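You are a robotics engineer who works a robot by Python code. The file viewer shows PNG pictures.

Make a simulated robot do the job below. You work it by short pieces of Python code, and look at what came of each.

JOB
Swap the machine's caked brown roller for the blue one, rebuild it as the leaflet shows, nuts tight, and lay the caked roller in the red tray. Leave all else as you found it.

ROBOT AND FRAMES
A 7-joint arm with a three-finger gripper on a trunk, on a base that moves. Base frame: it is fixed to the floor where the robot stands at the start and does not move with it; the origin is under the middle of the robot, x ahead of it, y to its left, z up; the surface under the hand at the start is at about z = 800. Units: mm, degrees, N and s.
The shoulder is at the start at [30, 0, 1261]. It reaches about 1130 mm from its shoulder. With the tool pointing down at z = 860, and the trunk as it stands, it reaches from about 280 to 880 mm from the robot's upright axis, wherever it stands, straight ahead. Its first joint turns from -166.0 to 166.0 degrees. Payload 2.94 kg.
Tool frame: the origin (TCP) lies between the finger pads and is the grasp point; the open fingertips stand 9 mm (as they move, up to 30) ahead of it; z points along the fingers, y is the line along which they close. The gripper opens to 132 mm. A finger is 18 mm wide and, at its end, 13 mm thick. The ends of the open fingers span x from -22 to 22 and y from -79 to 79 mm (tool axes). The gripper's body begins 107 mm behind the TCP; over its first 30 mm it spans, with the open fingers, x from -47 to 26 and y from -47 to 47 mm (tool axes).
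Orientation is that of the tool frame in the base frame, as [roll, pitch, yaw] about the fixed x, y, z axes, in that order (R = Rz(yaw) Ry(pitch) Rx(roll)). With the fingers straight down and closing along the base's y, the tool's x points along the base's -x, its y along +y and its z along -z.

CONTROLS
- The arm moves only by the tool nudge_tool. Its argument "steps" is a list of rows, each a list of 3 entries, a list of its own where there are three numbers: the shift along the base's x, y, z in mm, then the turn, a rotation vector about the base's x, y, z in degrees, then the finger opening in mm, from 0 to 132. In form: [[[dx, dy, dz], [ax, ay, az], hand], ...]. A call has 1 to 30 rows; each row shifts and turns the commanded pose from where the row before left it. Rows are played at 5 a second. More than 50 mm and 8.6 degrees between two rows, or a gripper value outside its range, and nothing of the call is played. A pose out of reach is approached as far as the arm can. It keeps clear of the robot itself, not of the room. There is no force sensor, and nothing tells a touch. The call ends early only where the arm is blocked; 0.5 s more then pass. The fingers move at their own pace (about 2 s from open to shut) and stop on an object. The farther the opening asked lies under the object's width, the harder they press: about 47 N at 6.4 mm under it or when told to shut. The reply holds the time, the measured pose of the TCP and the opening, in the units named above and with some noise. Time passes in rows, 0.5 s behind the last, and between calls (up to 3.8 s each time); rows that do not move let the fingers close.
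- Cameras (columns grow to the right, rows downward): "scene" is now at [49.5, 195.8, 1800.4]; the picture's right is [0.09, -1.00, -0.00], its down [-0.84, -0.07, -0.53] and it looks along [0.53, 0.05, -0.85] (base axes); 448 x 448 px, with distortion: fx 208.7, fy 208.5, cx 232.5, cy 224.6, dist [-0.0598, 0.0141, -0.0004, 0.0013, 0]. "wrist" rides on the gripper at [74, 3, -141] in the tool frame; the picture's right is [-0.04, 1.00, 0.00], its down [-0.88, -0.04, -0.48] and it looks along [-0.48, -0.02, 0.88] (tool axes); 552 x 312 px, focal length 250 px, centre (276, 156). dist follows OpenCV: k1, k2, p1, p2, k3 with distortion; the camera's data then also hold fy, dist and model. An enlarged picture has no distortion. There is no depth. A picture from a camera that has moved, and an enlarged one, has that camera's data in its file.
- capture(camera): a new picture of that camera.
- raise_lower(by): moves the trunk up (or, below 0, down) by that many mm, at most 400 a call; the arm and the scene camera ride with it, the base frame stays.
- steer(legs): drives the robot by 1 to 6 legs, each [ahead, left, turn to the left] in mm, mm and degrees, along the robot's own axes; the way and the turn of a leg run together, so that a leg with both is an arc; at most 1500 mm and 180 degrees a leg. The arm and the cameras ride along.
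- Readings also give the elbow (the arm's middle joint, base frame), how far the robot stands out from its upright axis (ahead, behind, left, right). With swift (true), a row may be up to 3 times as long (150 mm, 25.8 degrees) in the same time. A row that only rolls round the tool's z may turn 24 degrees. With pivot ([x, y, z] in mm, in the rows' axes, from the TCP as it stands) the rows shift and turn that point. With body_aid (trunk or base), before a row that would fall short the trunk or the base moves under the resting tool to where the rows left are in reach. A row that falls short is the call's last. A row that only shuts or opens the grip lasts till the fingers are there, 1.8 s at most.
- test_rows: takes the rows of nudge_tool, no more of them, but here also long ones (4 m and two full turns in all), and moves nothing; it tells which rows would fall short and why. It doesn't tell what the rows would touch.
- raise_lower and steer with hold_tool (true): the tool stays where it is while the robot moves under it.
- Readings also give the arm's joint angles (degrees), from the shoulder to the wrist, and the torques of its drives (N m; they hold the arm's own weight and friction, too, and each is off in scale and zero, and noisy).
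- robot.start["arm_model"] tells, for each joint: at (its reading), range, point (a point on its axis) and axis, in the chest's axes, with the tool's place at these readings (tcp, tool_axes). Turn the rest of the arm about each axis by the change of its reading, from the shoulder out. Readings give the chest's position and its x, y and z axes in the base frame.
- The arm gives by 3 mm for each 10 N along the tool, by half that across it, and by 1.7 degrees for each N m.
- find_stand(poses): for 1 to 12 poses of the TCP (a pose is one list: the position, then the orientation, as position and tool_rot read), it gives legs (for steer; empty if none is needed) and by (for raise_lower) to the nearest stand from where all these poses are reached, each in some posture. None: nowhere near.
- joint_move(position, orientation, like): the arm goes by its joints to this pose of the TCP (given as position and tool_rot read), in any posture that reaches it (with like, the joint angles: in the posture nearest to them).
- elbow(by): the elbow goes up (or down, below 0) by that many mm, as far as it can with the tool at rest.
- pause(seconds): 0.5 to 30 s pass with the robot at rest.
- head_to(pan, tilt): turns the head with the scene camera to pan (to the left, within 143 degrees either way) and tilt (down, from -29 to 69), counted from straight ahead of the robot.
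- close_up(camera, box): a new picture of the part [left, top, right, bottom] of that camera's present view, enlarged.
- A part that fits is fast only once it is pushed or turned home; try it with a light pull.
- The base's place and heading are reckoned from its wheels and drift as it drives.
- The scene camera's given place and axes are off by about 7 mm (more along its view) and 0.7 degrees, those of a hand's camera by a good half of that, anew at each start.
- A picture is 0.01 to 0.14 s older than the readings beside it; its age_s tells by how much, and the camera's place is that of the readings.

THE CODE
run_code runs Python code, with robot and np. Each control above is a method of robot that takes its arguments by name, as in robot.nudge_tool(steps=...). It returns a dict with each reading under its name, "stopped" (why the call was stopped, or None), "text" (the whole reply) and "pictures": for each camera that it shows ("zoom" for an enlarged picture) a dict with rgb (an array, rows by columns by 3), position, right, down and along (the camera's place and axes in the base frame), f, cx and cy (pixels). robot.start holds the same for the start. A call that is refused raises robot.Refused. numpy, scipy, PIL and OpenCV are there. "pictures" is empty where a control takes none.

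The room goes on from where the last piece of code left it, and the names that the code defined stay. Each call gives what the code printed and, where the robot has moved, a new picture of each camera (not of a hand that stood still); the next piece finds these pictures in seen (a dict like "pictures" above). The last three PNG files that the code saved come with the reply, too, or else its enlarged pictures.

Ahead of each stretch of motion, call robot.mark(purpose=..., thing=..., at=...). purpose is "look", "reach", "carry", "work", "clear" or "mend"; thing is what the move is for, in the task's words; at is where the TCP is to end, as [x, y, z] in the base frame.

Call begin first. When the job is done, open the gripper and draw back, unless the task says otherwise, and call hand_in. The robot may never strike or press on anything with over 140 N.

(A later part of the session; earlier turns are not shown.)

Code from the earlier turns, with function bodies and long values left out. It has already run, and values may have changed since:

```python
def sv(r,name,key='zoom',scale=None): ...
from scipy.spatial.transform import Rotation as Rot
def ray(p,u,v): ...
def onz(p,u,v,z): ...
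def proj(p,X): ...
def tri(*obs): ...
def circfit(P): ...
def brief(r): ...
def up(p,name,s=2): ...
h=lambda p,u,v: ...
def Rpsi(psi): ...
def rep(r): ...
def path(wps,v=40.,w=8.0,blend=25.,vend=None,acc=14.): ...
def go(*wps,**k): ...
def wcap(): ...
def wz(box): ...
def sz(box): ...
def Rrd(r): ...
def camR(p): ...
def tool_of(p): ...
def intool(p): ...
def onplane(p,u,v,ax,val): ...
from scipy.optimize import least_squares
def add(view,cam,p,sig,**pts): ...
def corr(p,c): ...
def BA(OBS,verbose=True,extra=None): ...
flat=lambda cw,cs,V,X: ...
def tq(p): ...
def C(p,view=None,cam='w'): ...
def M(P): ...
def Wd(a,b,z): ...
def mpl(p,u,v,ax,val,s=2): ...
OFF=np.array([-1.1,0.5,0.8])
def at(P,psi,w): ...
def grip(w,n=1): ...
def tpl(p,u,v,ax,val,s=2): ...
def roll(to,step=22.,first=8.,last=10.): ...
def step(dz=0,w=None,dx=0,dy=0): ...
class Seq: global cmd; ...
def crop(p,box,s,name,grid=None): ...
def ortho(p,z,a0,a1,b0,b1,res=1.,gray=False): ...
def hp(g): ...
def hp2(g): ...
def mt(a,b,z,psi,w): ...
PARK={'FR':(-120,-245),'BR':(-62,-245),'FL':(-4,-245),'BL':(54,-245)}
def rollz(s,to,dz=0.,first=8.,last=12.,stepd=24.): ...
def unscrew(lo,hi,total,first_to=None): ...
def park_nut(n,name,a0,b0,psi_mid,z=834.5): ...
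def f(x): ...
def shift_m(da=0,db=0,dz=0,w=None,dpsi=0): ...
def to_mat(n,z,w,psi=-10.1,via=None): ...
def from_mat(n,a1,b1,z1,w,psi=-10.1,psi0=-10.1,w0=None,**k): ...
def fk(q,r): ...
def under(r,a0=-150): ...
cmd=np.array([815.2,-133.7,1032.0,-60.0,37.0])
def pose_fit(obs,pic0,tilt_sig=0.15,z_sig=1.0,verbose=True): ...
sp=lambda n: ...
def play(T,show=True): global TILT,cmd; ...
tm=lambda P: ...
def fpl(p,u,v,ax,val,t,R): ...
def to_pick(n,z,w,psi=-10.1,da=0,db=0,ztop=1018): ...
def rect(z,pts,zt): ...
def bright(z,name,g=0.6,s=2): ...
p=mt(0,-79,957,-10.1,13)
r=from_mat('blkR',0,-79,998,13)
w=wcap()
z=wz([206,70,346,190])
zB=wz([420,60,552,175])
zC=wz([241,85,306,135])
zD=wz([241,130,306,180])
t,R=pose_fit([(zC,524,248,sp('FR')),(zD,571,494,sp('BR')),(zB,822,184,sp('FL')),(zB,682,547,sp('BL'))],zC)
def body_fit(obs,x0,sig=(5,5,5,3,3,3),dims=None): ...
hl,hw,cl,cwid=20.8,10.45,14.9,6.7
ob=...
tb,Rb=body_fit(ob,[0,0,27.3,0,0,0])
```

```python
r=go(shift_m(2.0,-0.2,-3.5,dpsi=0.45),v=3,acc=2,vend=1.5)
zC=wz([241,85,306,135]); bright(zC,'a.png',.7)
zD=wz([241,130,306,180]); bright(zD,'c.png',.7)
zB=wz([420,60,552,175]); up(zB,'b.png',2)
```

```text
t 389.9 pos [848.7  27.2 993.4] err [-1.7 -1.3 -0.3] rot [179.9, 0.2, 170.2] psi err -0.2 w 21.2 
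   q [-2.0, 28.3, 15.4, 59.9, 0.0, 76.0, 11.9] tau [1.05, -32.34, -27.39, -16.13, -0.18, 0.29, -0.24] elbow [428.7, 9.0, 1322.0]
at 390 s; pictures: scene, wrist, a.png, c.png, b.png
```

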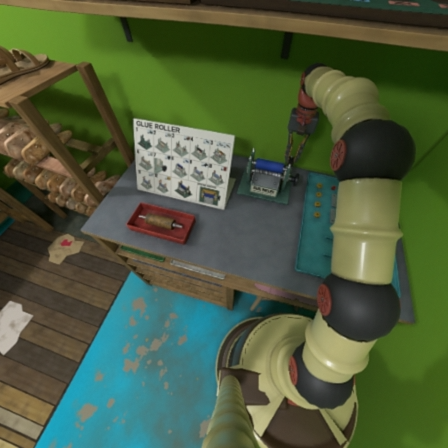

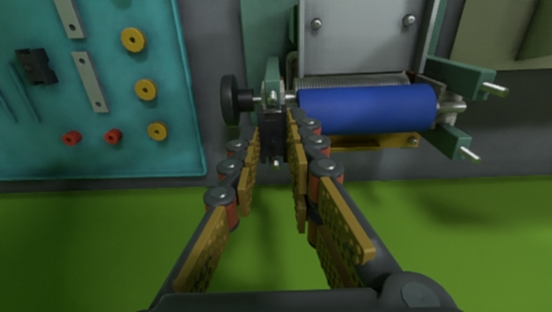

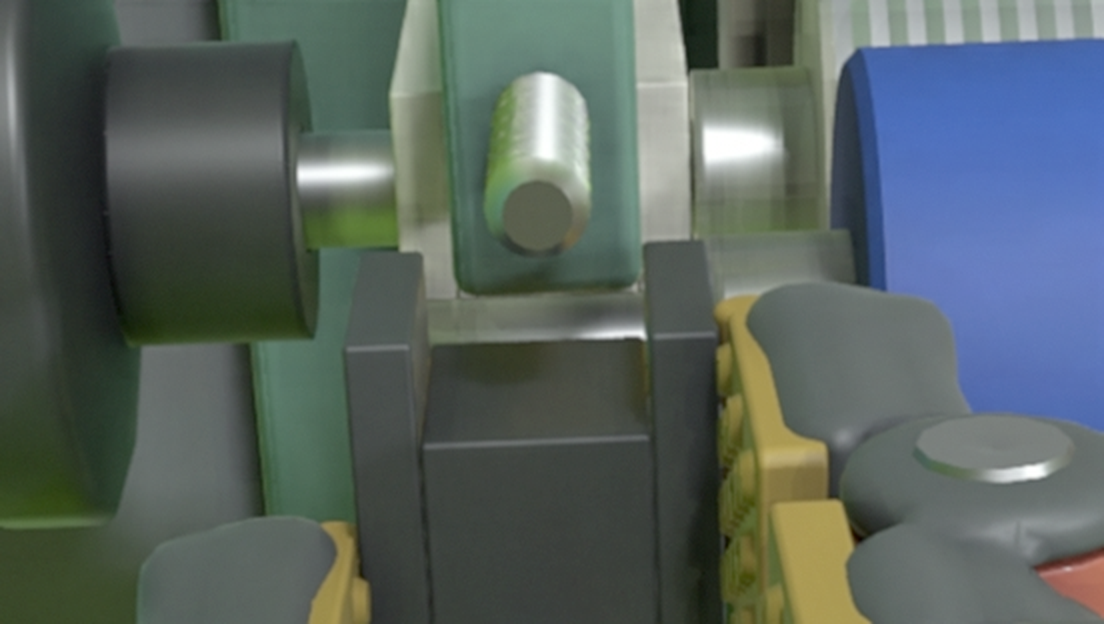

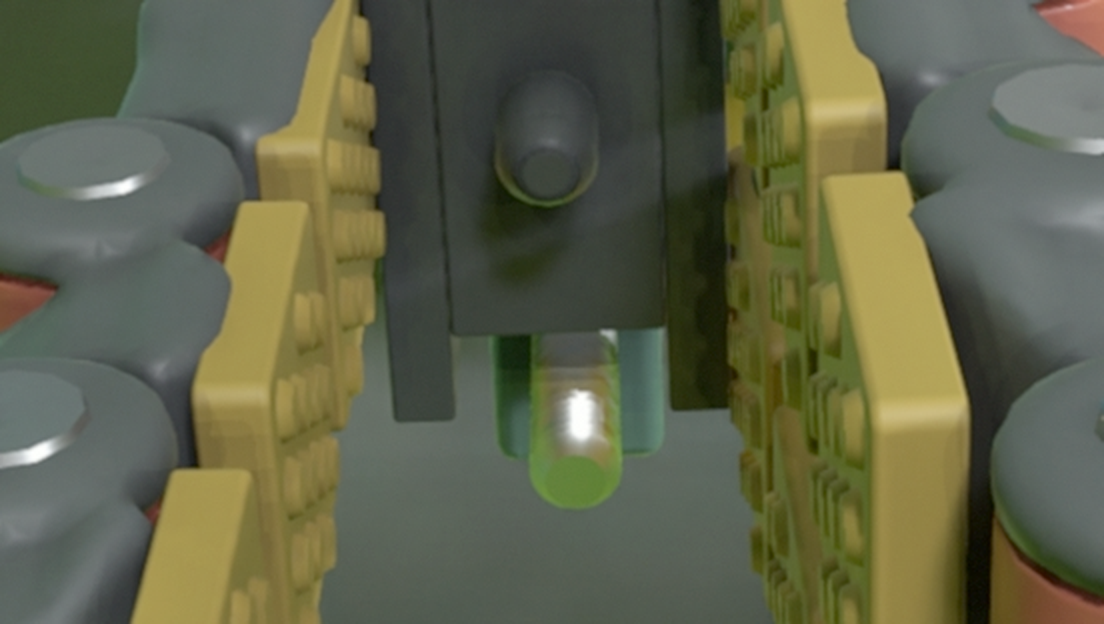

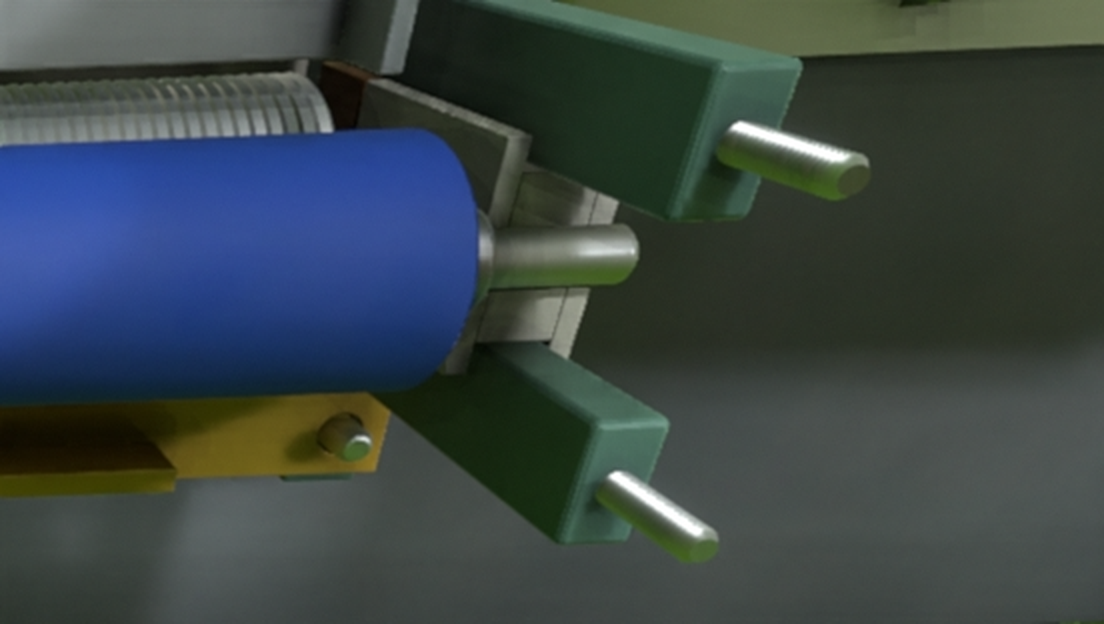

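```python
t,R=pose_fit([(zC,537,215,sp('FR')),(zD,577,480,sp('BR')),(zB,853,180,sp('FL')),(zB,704,550,sp('BL'))],zC)
print('top',t+R@tb,'bottom',t+R@(tb+Rb@[0,0,18]),Rot.from_matrix(R@Rb).as_euler('xyz',degrees=True))
print(M(cmd[:3]))
```

```text
tool [  0.74 -80.8  993.11] corr [-0.51  0.73  0.63 -0.06 -0.   -0.12] res [ 0.4 -0.2 -0.4  0.5  0.3 -0.3 -0.6 -0.1] rot [-180.      0.07 -179.7 ]
top [  0.68 -81.17 965.61] bottom [  0.87 -81.32 947.61] [-179.51    0.61 -179.99]
[  3.17 -79.5  993.7 ]
at 390 s; pictures: none, as the robot has not moved
```

```python
r=Seq().go(shift_m(-0.7,0.5,-1.0),v=2,acc=2,vend=2).go(shift_m(-0.7,0.5,-7.5),v=3,acc=2,vend=2).play()
zC=wz([241,85,306,135]); bright(zC,'a.png',.7)
zD=wz([241,130,306,180]); bright(zD,'c.png',.7)
zB=wz([420,60,552,175]); up(zB,'b.png',2)
```

```text
t 391.4 pos [848.   28.  984.7] err [-1.8 -1.1 -1.5] rot [180.0, 0.3, 170.2] psi err -0.2 w 21.2 
   q [-2.1, 28.0, 16.0, 60.7, 0.0, 74.6, 12.0] tau [1.17, -32.27, -27.33, -16.56, -0.35, 0.1, -0.23] elbow [431.8, 11.6, 1321.2]
at 391 s; pictures: scene, wrist, a.png, c.png, b.png
```

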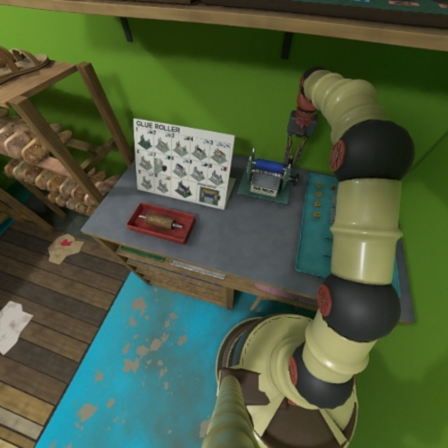

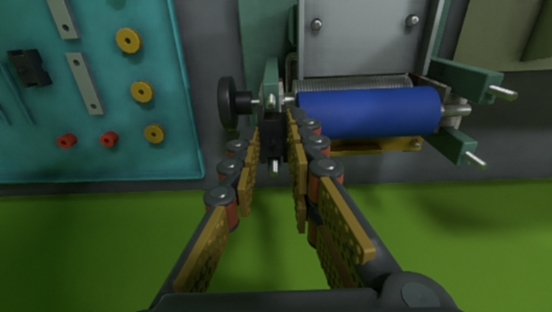

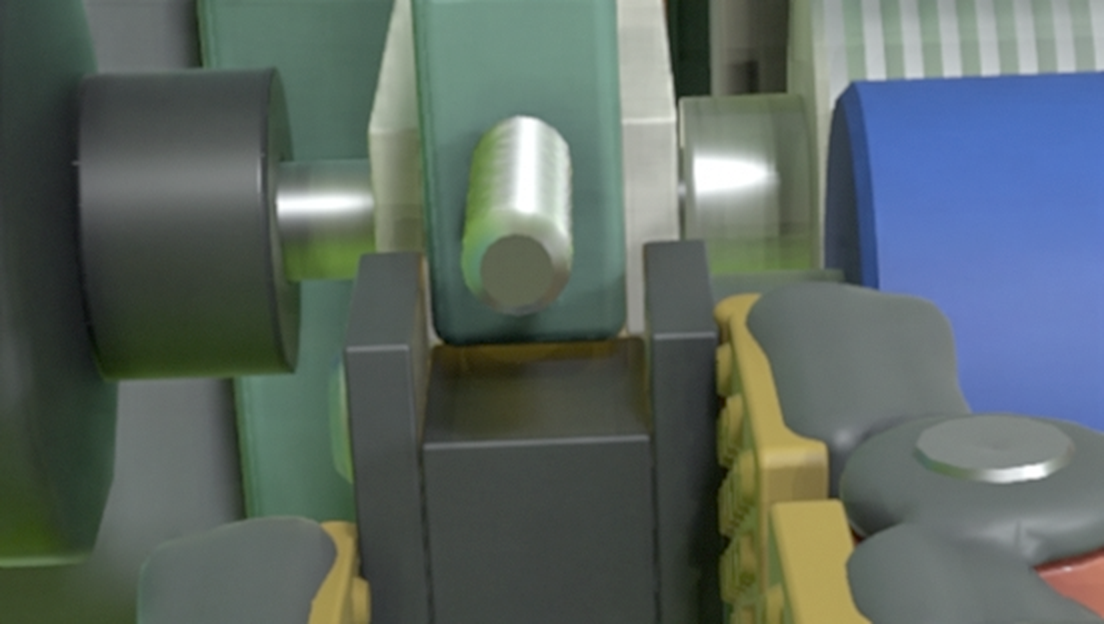

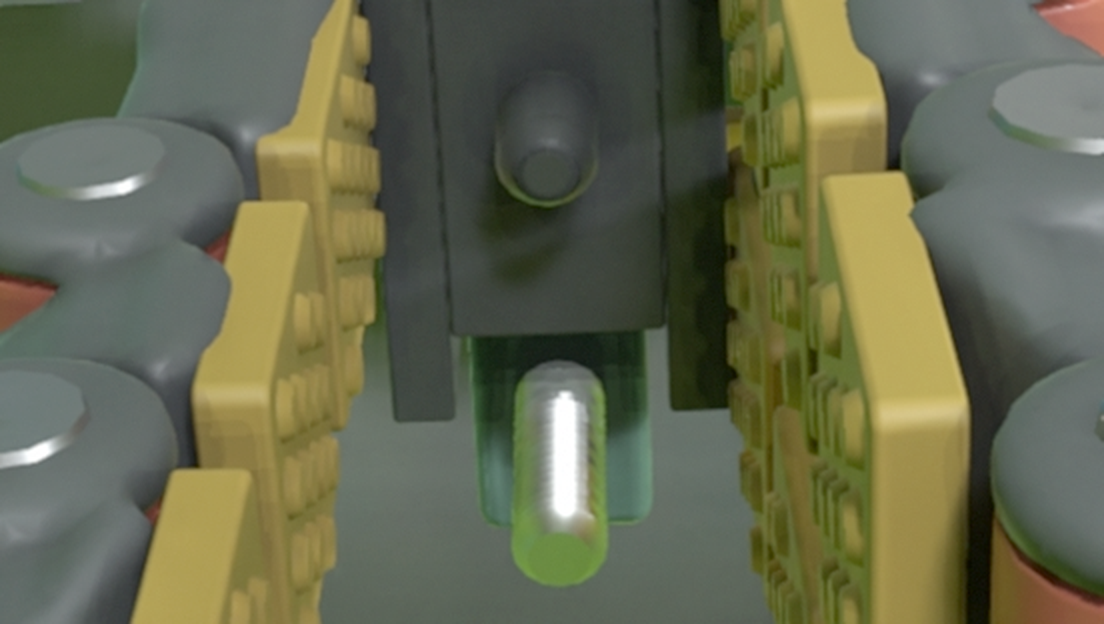

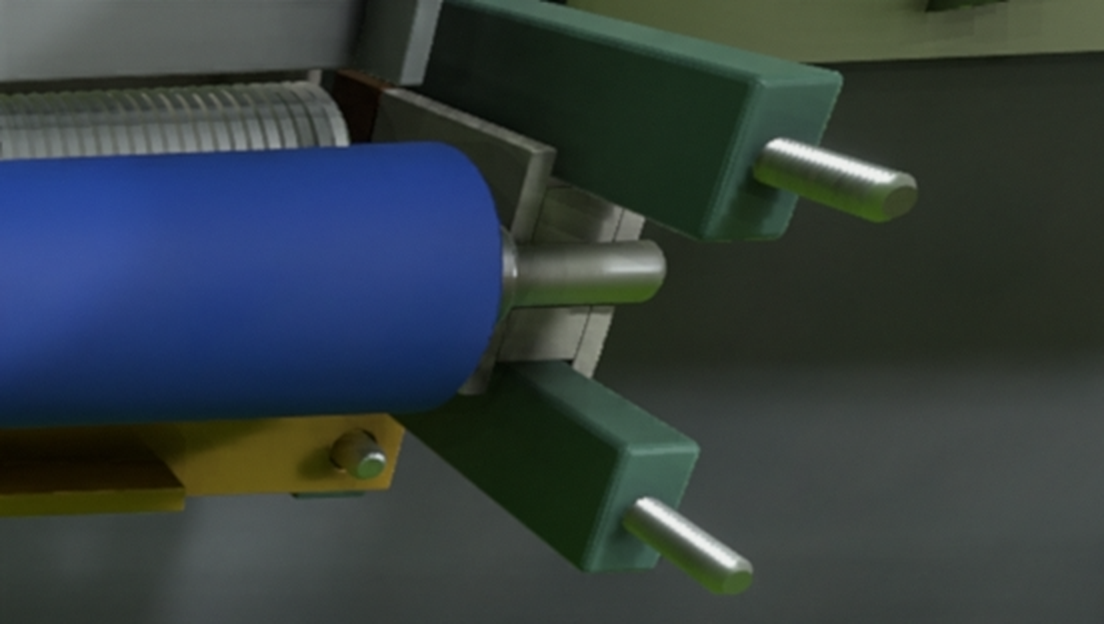

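```python
t,R=pose_fit([(zC,517,270,sp('FR')),(zD,559,558,sp('BR')),(zB,900,201,sp('FL')),(zB,737,581,sp('BL'))],zC)
print('top',t+R@tb,'bottom',t+R@(tb+Rb@[0,0,18]),Rot.from_matrix(R@Rb).as_euler('xyz',degrees=True))
c=t+R@tb
r=go(shift_m(float(np.clip(-c[0],-.5,.5)),float(np.clip(-81.0-c[1],-.7,.7)),966.5-t[2]),v=5,acc=3,vend=2)
zC=wz([241,85,306,135]); bright(zC,'a.png',.7)
zD=wz([241,140,306,190]); bright(zD,'c.png',.7)
zB=wz([420,60,552,185]); up(zB,'b.png',2)
```

```text
tool [  0.37 -79.76 984.4 ] corr [-0.9  -1.25 -0.16 -0.06 -0.02 -0.  ] res [-0.1 -0.3  0.3  0.4  0.1 -0.2 -0.5  0.2] rot [ 179.88    0.31 -179.69]
top [  0.42 -80.07 956.9 ] bottom [  0.69 -80.19 938.9 ] [-179.63    0.84 -179.98]
t 392.7 pos [847.3  27.1 968.1] err [-1.9 -1.4 -0.2] rot [179.8, 0.4, 170.1] psi err -0.2 w 21.2 
   q [-1.9, 27.8, 17.1, 62.0, 0.2, 72.3, 11.9] tau [2.11, -32.68, -26.63, -15.57, -0.9, 0.43, -0.26] elbow [433.1, 10.0, 1319.9]
at 393 s; pictures: scene, wrist, a.png, c.png, b.png
```

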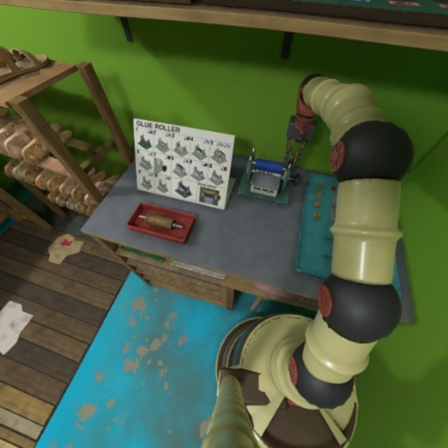

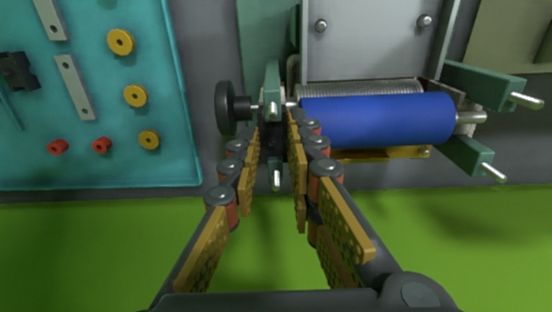

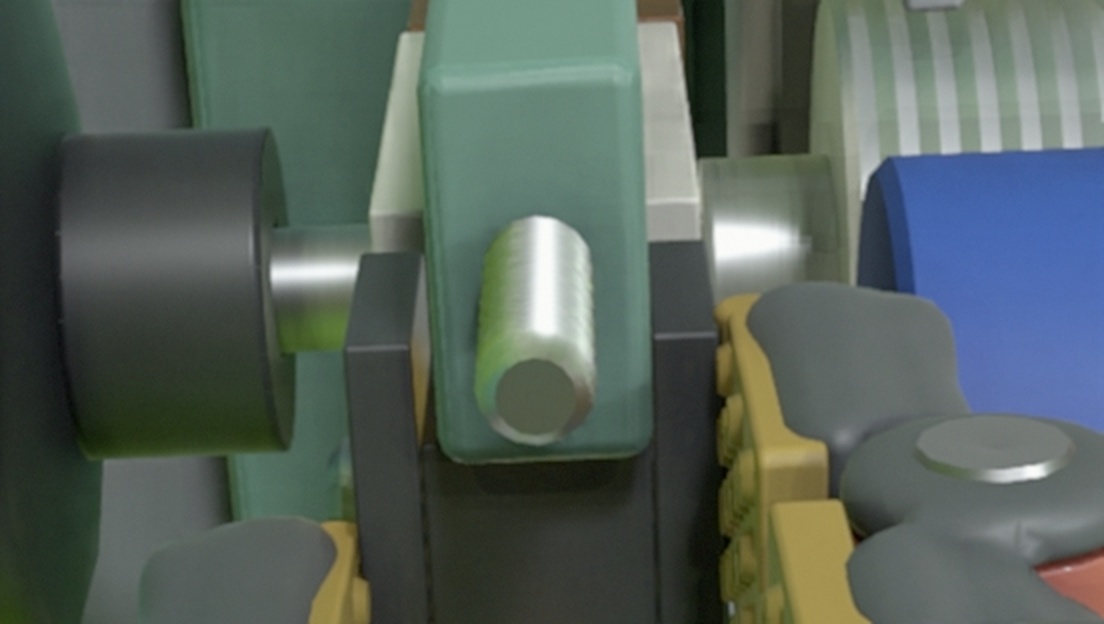

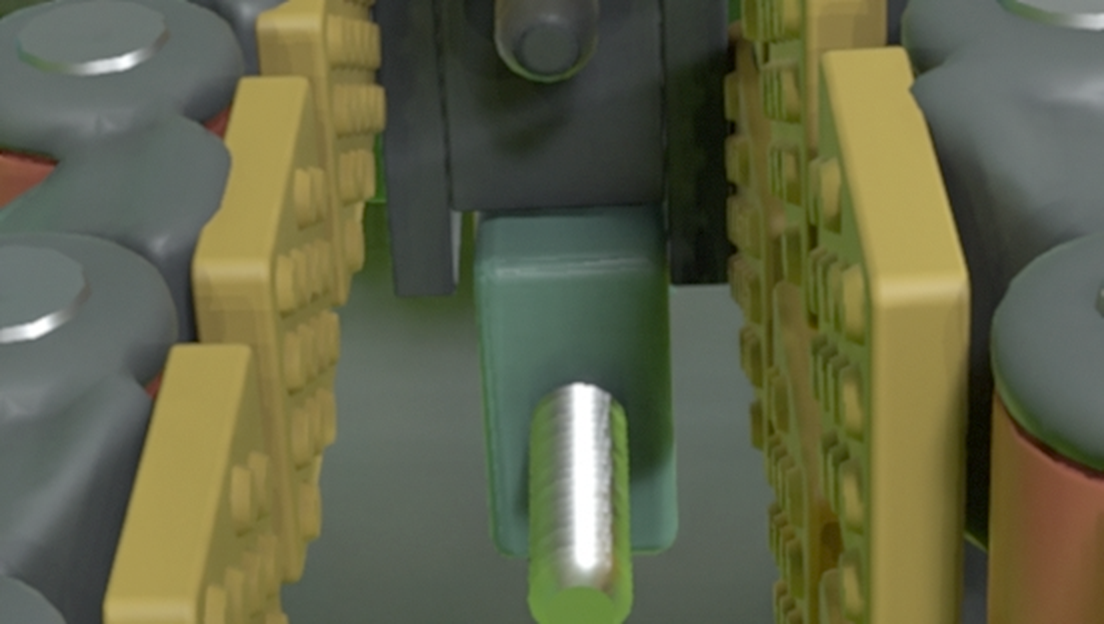

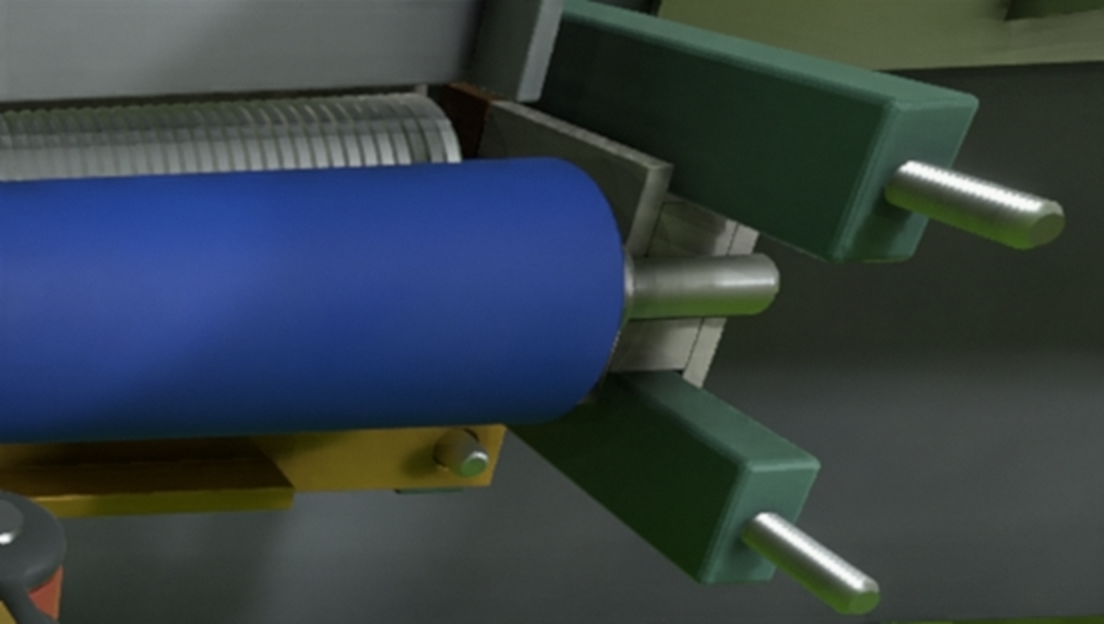

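```python
t,R=pose_fit([(zC,535,397,sp('FR')),(zD,581,612,sp('BR')),(zB,1046,228,sp('FL')),(zB,863,601,sp('BL'))],zC)
print('top',t+R@tb,'bottom',t+R@(tb+Rb@[0,0,18]))
c=t+R@tb
r=go(shift_m(0,0.1,max(929.6-c[2],-11)),v=3,acc=2,vend=1.5)
zC=wz([241,90,306,140]); bright(zC,'a.png',.7)
zD=wz([241,150,306,200]); bright(zD,'c.png',.7)
zB=wz([420,60,552,195]); up(zB,'b.png',2)
```

```text
tool [ -0.48 -80.85 967.11] corr [ 0.72 -0.08 -0.25  0.01 -0.02 -0.1 ] res [-0.1 -0.   0.1 -0.  -0.2  0.   0.2  0.2] rot [ 179.92    0.37 -179.85]
top [ -0.39 -81.18 939.6 ] bottom [ -0.11 -81.31 921.6 ]
t 394.0 pos [848.1  25.4 960.8] err [-1.1 -3.2  2.5] rot [179.7, 0.3, 170.1] psi err -0.2 w 21.2 
   q [-1.9, 28.2, 17.4, 62.0, 0.3, 71.8, 11.9] tau [1.9, -27.59, -23.65, -13.8, -0.6, -0.51, -0.32] elbow [434.3, 10.0, 1317.4]
at 394 s; pictures: scene, wrist, a.png, c.png, b.png
```

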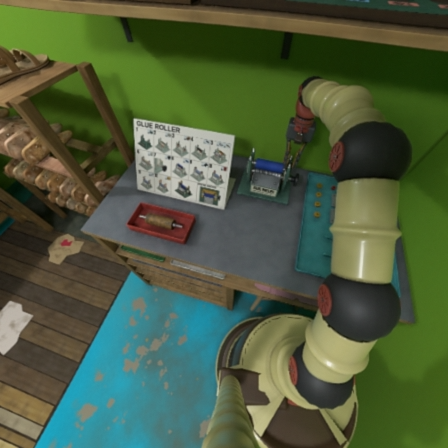

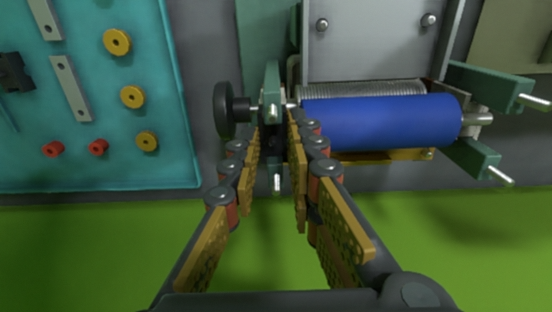

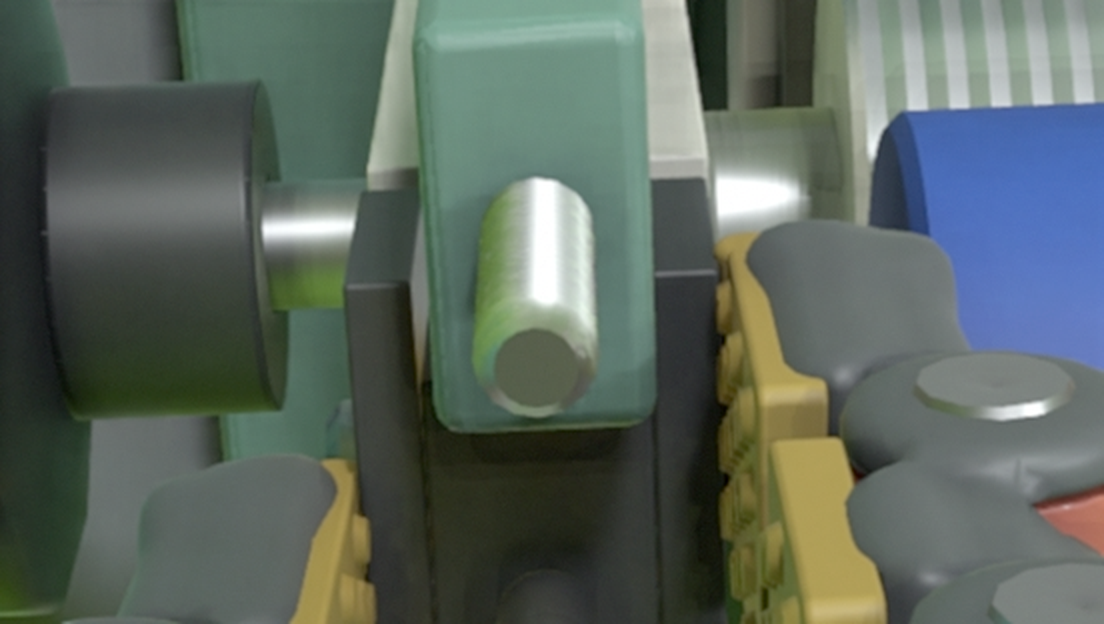

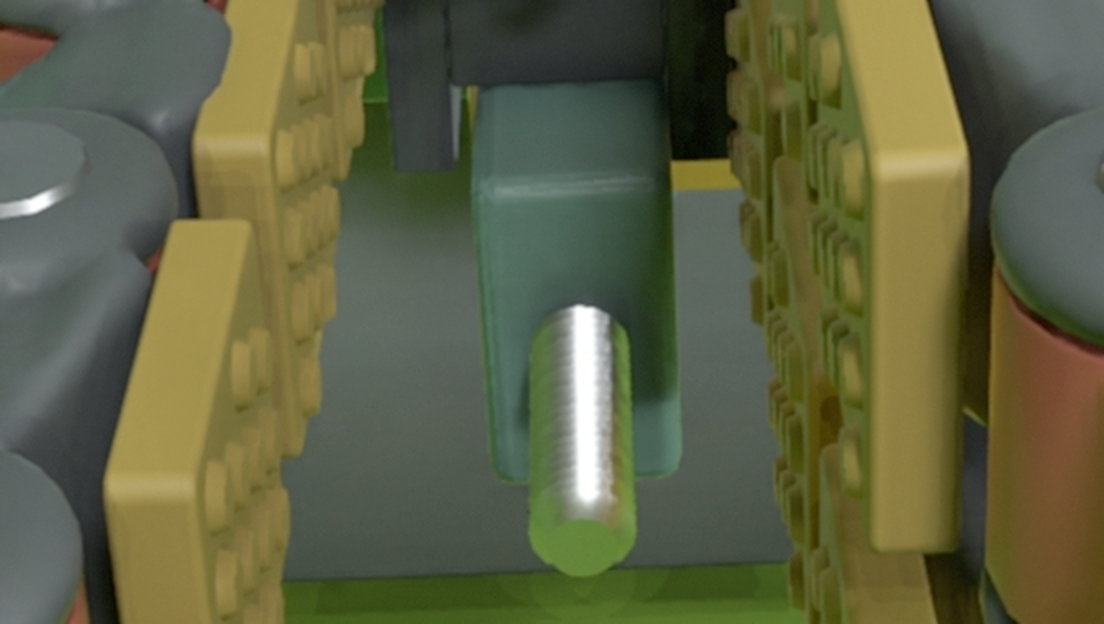

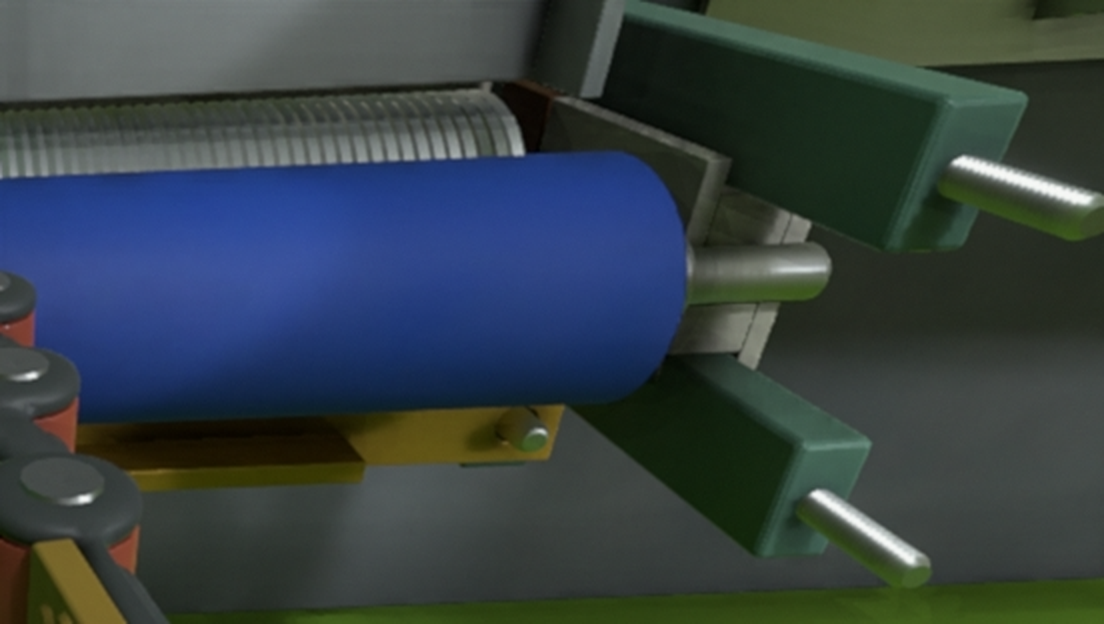

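```python
t,R=pose_fit([(zC,536,368,sp('FR')),(zD,583,546,sp('BR')),(zB,914,573,sp('BL'))],zC)
print('top',t+R@tb,'bottom',t+R@(tb+Rb@[0,0,18]))
print('roller end',fpl(zC,906,113,0,-20.3,t,R), fpl(zC,930,225,2,930,t,R))
z=wz([270,85,340,140]); bright(z,'a.png',.8)
s=sz([278,150,302,190]); up(s,'b.png',2)
```

```text
tool [  0.27 -80.94 960.66] corr [-0.13 -0.67  1.29  0.1  -0.03 -0.13] res [-0.3 -0.2  0.3  0.1  0.1  0.5] rot [ 179.62    0.41 -179.87]
top [  0.38 -81.12 933.15] bottom [  0.67 -81.16 915.15]
roller end [-20.3  -56.8  903.62] [-21.6  -58.16 930.  ]
at 394 s; pictures: a.png, b.png
```

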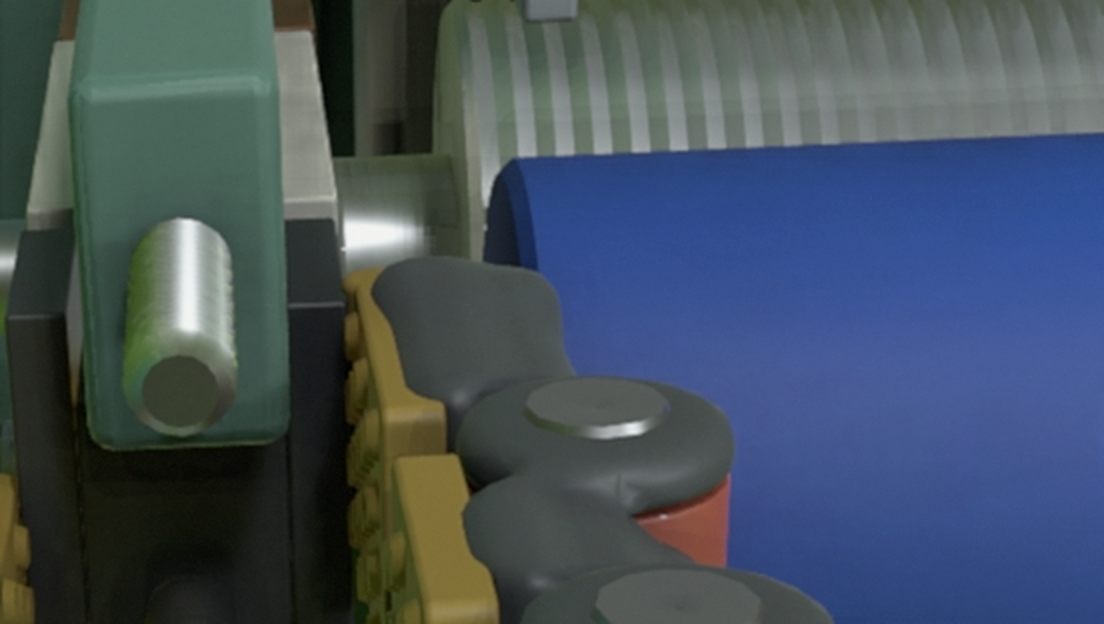

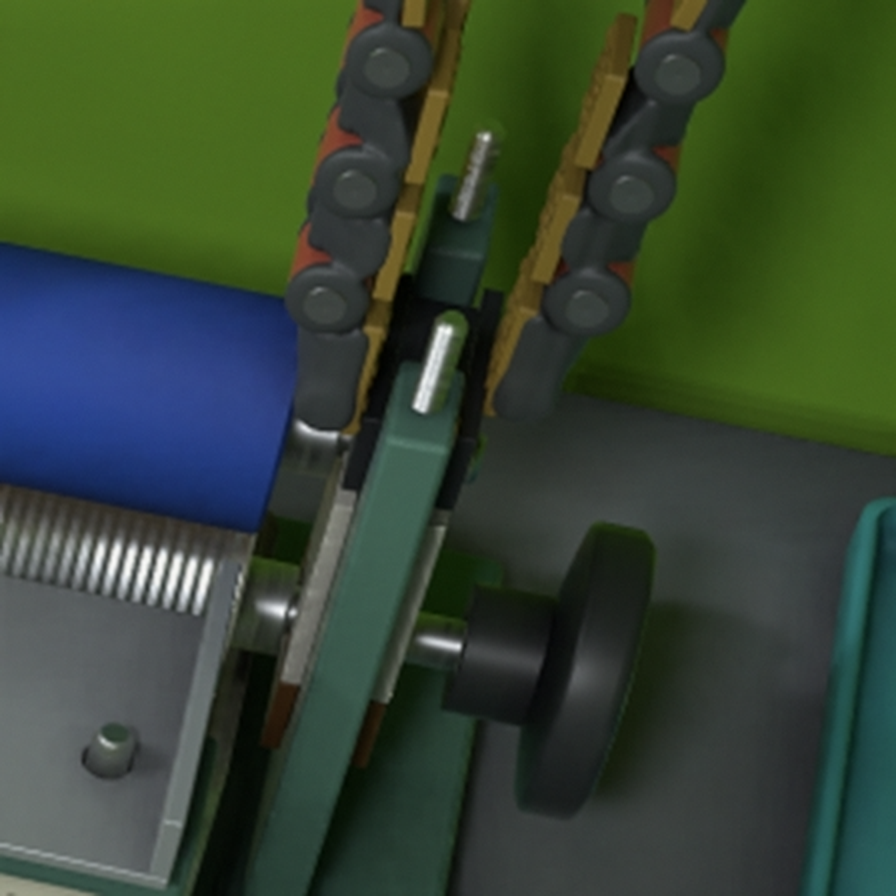

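```python
p=shift_m(0,-2.4,30,w=26)
robot.mark(purpose="clear",thing="black block (right)",at=[float(x) for x in p[:3]])
T=[shift_m(0,0,1.2,w=26),shift_m(0,-0.3,2.4,w=26),shift_m(0,-2.4,2.6,w=26),shift_m(0,-2.4,2.8,w=26),shift_m(0,-2.4,4,w=26),shift_m(0,-2.4,7,w=26),shift_m(0,-2.4,12,w=26),shift_m(0,-2.4,19,w=26),shift_m(0,-2.4,26,w=26),p]
r=play(T)
zC=wz([226,75,326,185]); bright(zC,'a.png',.7)
s=sz([278,150,302,190]); up(s,'b.png',2)
```

```text
t 396.4 pos [847.2  24.3 987.8] err [-1.6 -1.9 -0.5] rot [179.7, 0.3, 170.1] psi err -0.2 w 26.5 
   q [-1.7, 27.7, 16.0, 61.0, 0.2, 74.6, 11.7] tau [1.15, -31.66, -26.9, -15.95, -0.17, 0.29, -0.22] elbow [427.5, 8.0, 1324.4]
at 396 s; pictures: scene, wrist, a.png, b.png
```

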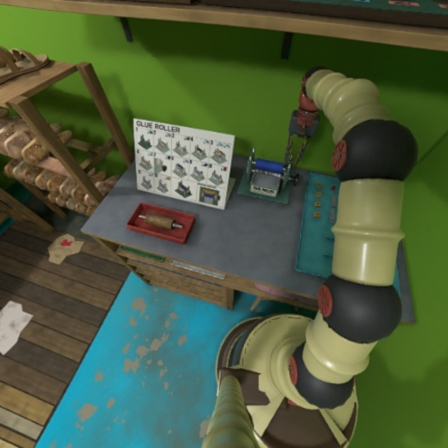

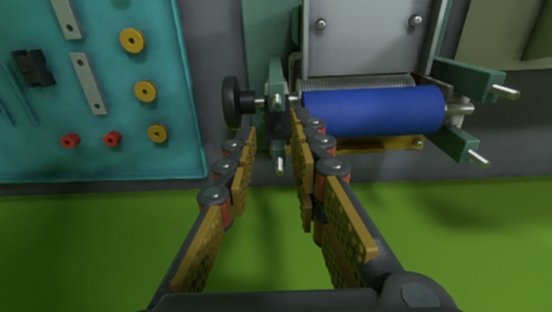

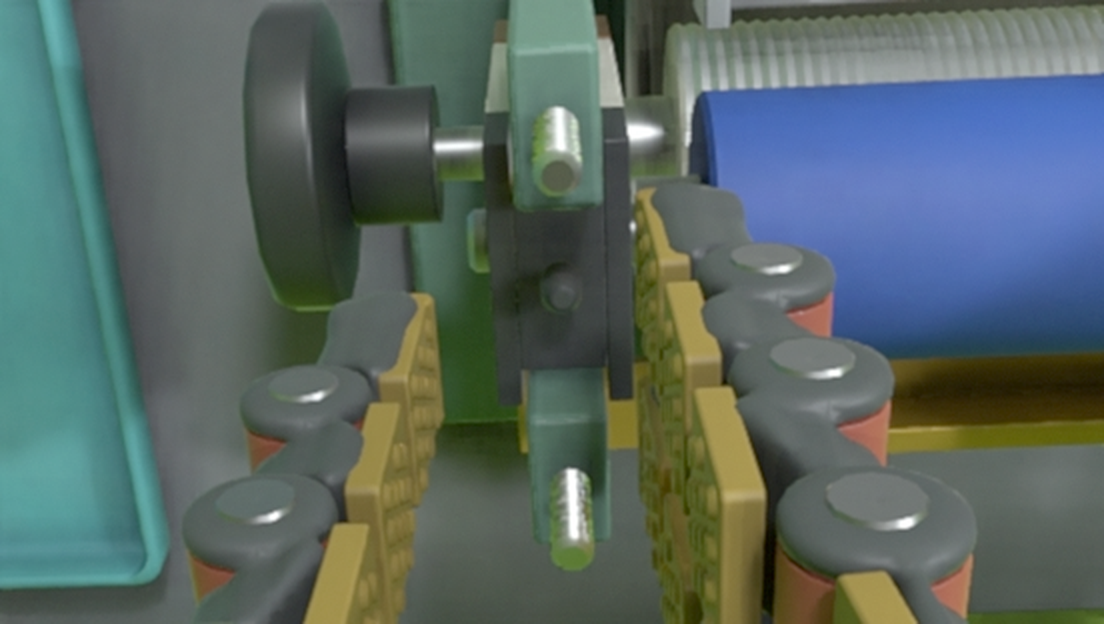

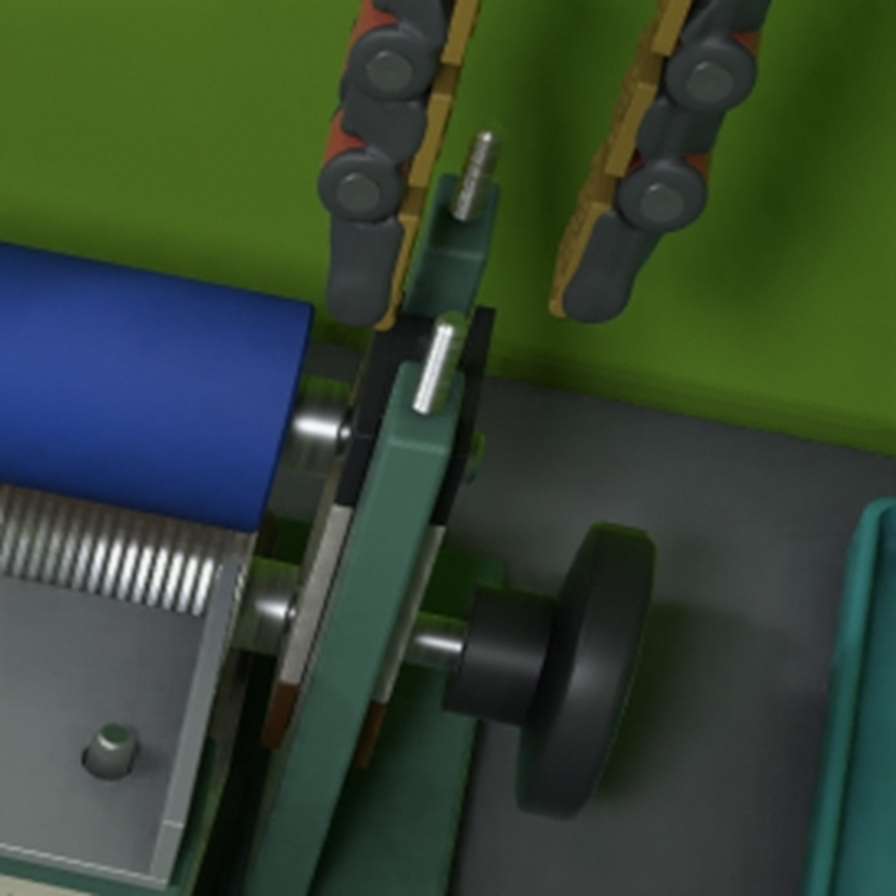

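```python
zB=wz([420,60,552,185]); up(zB,'b.png',2)
t,R=pose_fit([(zC,558,176,sp('FR')),(zC,572,558,sp('BR'))],zC,z_sig=.7)
tb2,Rb2=body_fit([(zC,484,146,(hl,-hw,0)),(zC,628,139,(hl,hw,0)),(zC,632,399,(-hl,hw,0)),(zC,500,403,(-hl,-hw,0)),(zC,485,113,(hl,-hw,18)),(zC,625,108,(hl,hw,18))],[0,3,58,0,0,0],sig=(5,5,5,.5,.5,3))
print('top',t+R@tb2)
print('front bottom edge',fpl(zC,485,113,0,-20.8,t,R),fpl(zC,484,146,0,-20.8,t,R),'peg',fpl(zC,561,295,2,936.5,t,R))
```

```text
tool [ -0.26 -83.99 987.06] corr [-0.33 -0.18 -0.01 -0.    0.   -0.  ] res [ 0.  0. -0. -0.] rot [ 179.83    0.37 -179.64]
body [-0.26  3.29 58.54 -0.01 -0.06  0.26] res [-0.3 -0.1  0.2  0.4  0.  -0.  -0.   0.5  1.4 -0.3 -1.3 -0.5]
top [  0.35 -80.54 928.53]
front bottom edge [-20.8  -91.31 912.47] [-20.8  -90.9  929.76] peg [ -0.22 -80.68 936.5 ]
at 396 s; pictures: b.png
```

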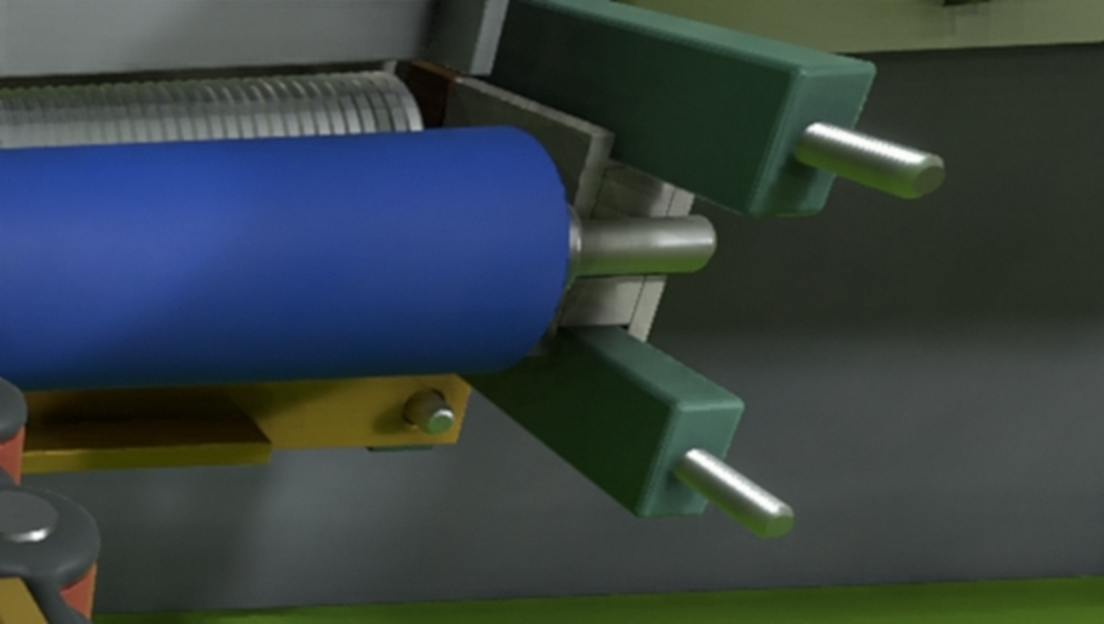

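```python
p=mt(-36.5,-368.5,849,-10.1,32)
robot.mark(purpose="reach",thing="black block (left)",at=[float(x) for x in p[:3]])
r=to_pick('blkL',861,32,da=-1.5,db=3.5,ztop=1012)
w=wcap(); z=wz([216,85,336,185]); bright(z,'a.png'); print(M(tool_of(w)[0]))
```

```text
t 400.2 pos [ 760.9 -250.7  860.1] err [-0.8 -1.1 -0.1] rot [179.6, 0.4, 170.1] psi err 0.2 w 31.2 
   q [22.4, 24.2, 24.9, 72.1, 0.6, 58.1, -12.6] tau [0.89, -31.32, -26.34, -14.49, -0.25, 0.16, -0.24] elbow [407.5, -111.3, 1313.5]
under 1198.5214357171944
[ -37.78 -369.1   860.01]
at 400 s; pictures: scene, wrist, a.png
```

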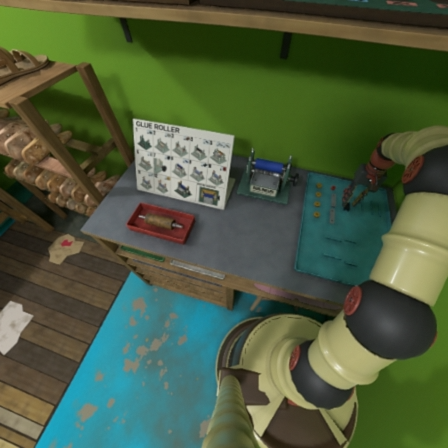

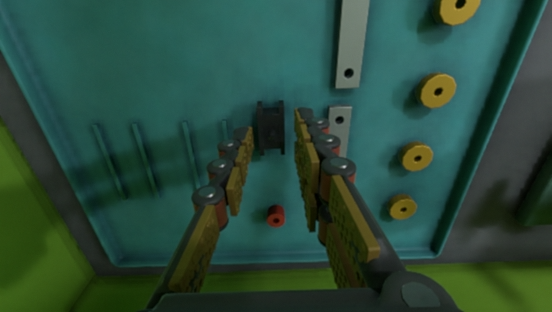

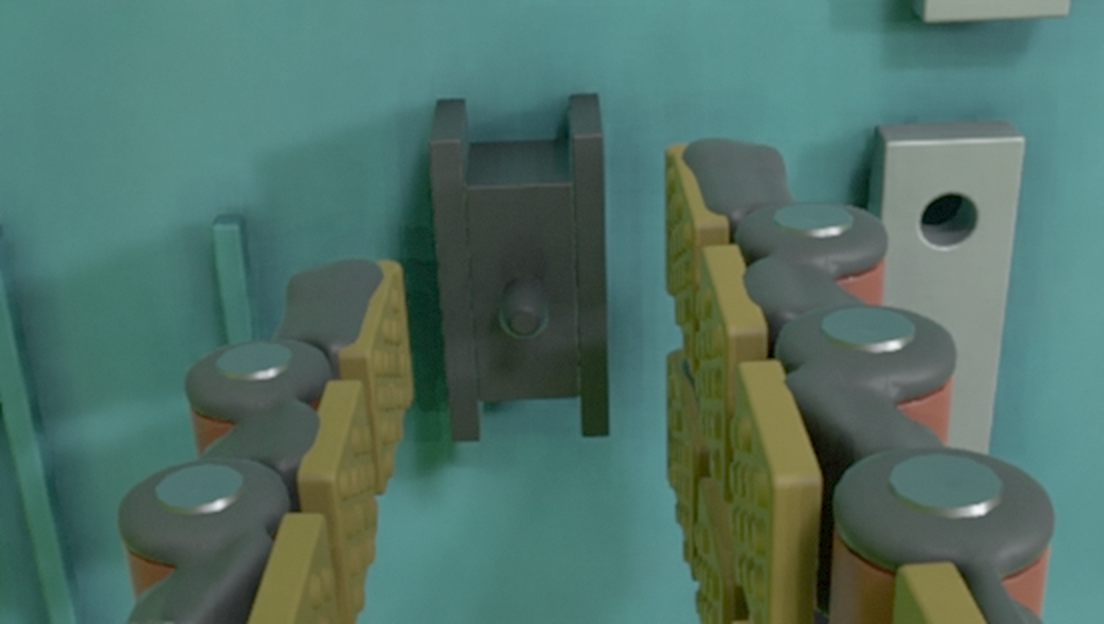

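```python
tb2,Rb2=body_fit([(z,430,143,(hl,-hw,0)),(z,603,137,(hl,hw,0)),(z,609,435,(-hl,hw,0)),(z,452,441,(-hl,-hw,0)),(z,437,100,(hl,-hw,18)),(z,598,94,(hl,hw,18))],[0,0,40,0,0,0],sig=(5,5,5,.5,.5,3))
rect(z,[(430,143),(603,137),(609,435),(452,441)],40.5)
```

```text
body [-0.69 -1.85 41.82  0.11  0.16  0.48] res [ 0.2 -0.1 -0.5 -0.3 -0.4  0.6  0.5  0.3  0.8 -0.2 -0.5 -0.1]
zt 40.5 centre [-0.08 -1.8  40.5 ] L 41.07 W 20.96 ang 0.53
at 400 s; pictures: none, as the robot has not moved
```

```python
p=shift_m(0.5,-1.4,-12.8,dpsi=-0.2)
r=Seq().go(p,v=6,acc=4,vend=2).grip(13).play()
w=wcap(); z=wz([216,85,336,185]); bright(z,'a.png'); print(M(tool_of(w)[0]))
```

```text
t 402.5 pos [ 761.4 -253.   846.5] err [-0.6 -2.  -0.9] rot [179.7, 0.2, 169.6] psi err -0.1 w 21.3 
   q [22.5, 25.1, 25.4, 72.0, 0.4, 57.0, -12.1] tau [1.01, -31.03, -26.58, -15.0, -0.25, 0.27, -0.24] elbow [412.0, -112.9, 1304.8]
[ -35.73 -371.82  845.85]
at 403 s; pictures: scene, wrist, a.png
```

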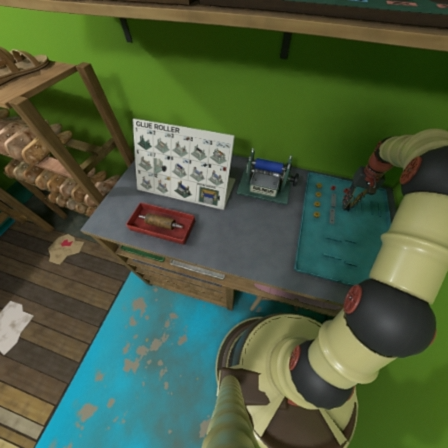

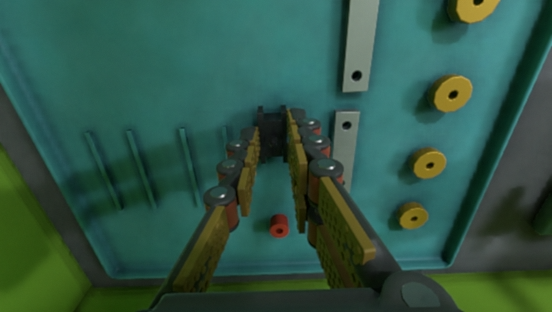

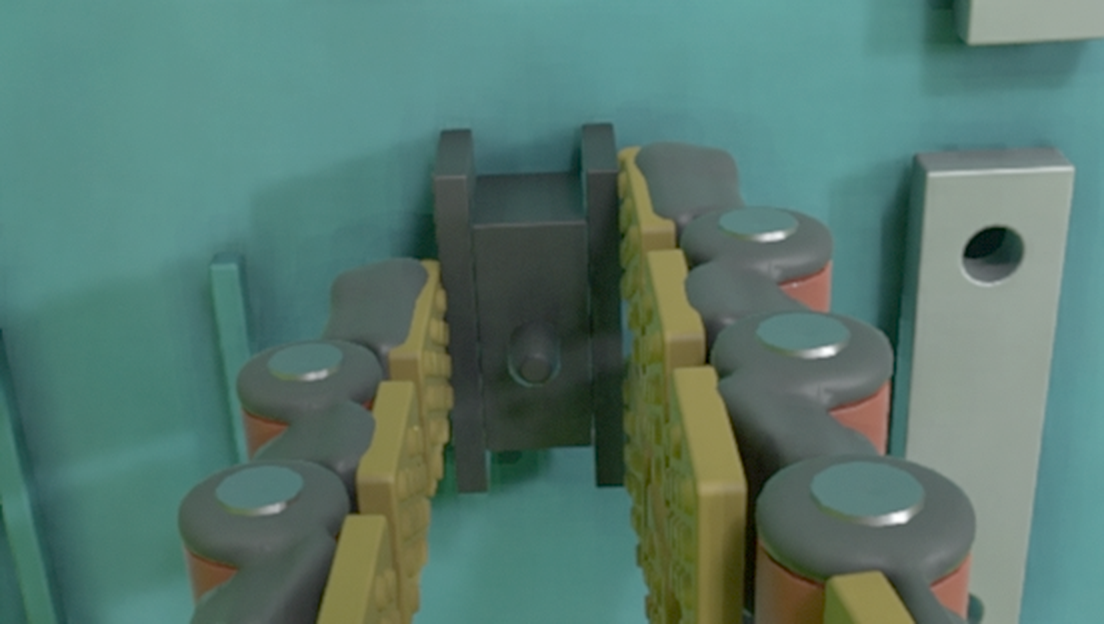

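```python
p=mt(1.4,82.2,958,-9.8,13)
robot.mark(purpose="carry",thing="black block (left)",at=[float(x) for x in p[:3]])
PARK['blkL']=tuple(M(cmd[:3]+OFF)[:2])
r=from_mat('blkL',1.4,82.2,996.5,13,psi=-9.8,psi0=cmd[3]); print(under(r))
zC=wz([241,85,306,135]); bright(zC,'a.png',.7)
zD=wz([241,130,306,180]); bright(zD,'c.png',.7)
zB=wz([0,70,132,195]); up(zB,'b.png',2)
```

```text
t 407.4 pos [876.2 183.6 994.1] err [-1.9 -3.9 -1.6] rot [180.0, 0.2, 170.0] psi err -0.2 w 21.3 
   q [-14.0, 38.6, 10.5, 48.7, -0.1, 81.6, 24.1] tau [1.01, -36.0, -28.0, -16.0, -0.19, 0.31, -0.26] elbow [466.1, 84.1, 1284.1]
1287.361720789404
at 407 s; pictures: scene, wrist, a.png, c.png, b.png
```

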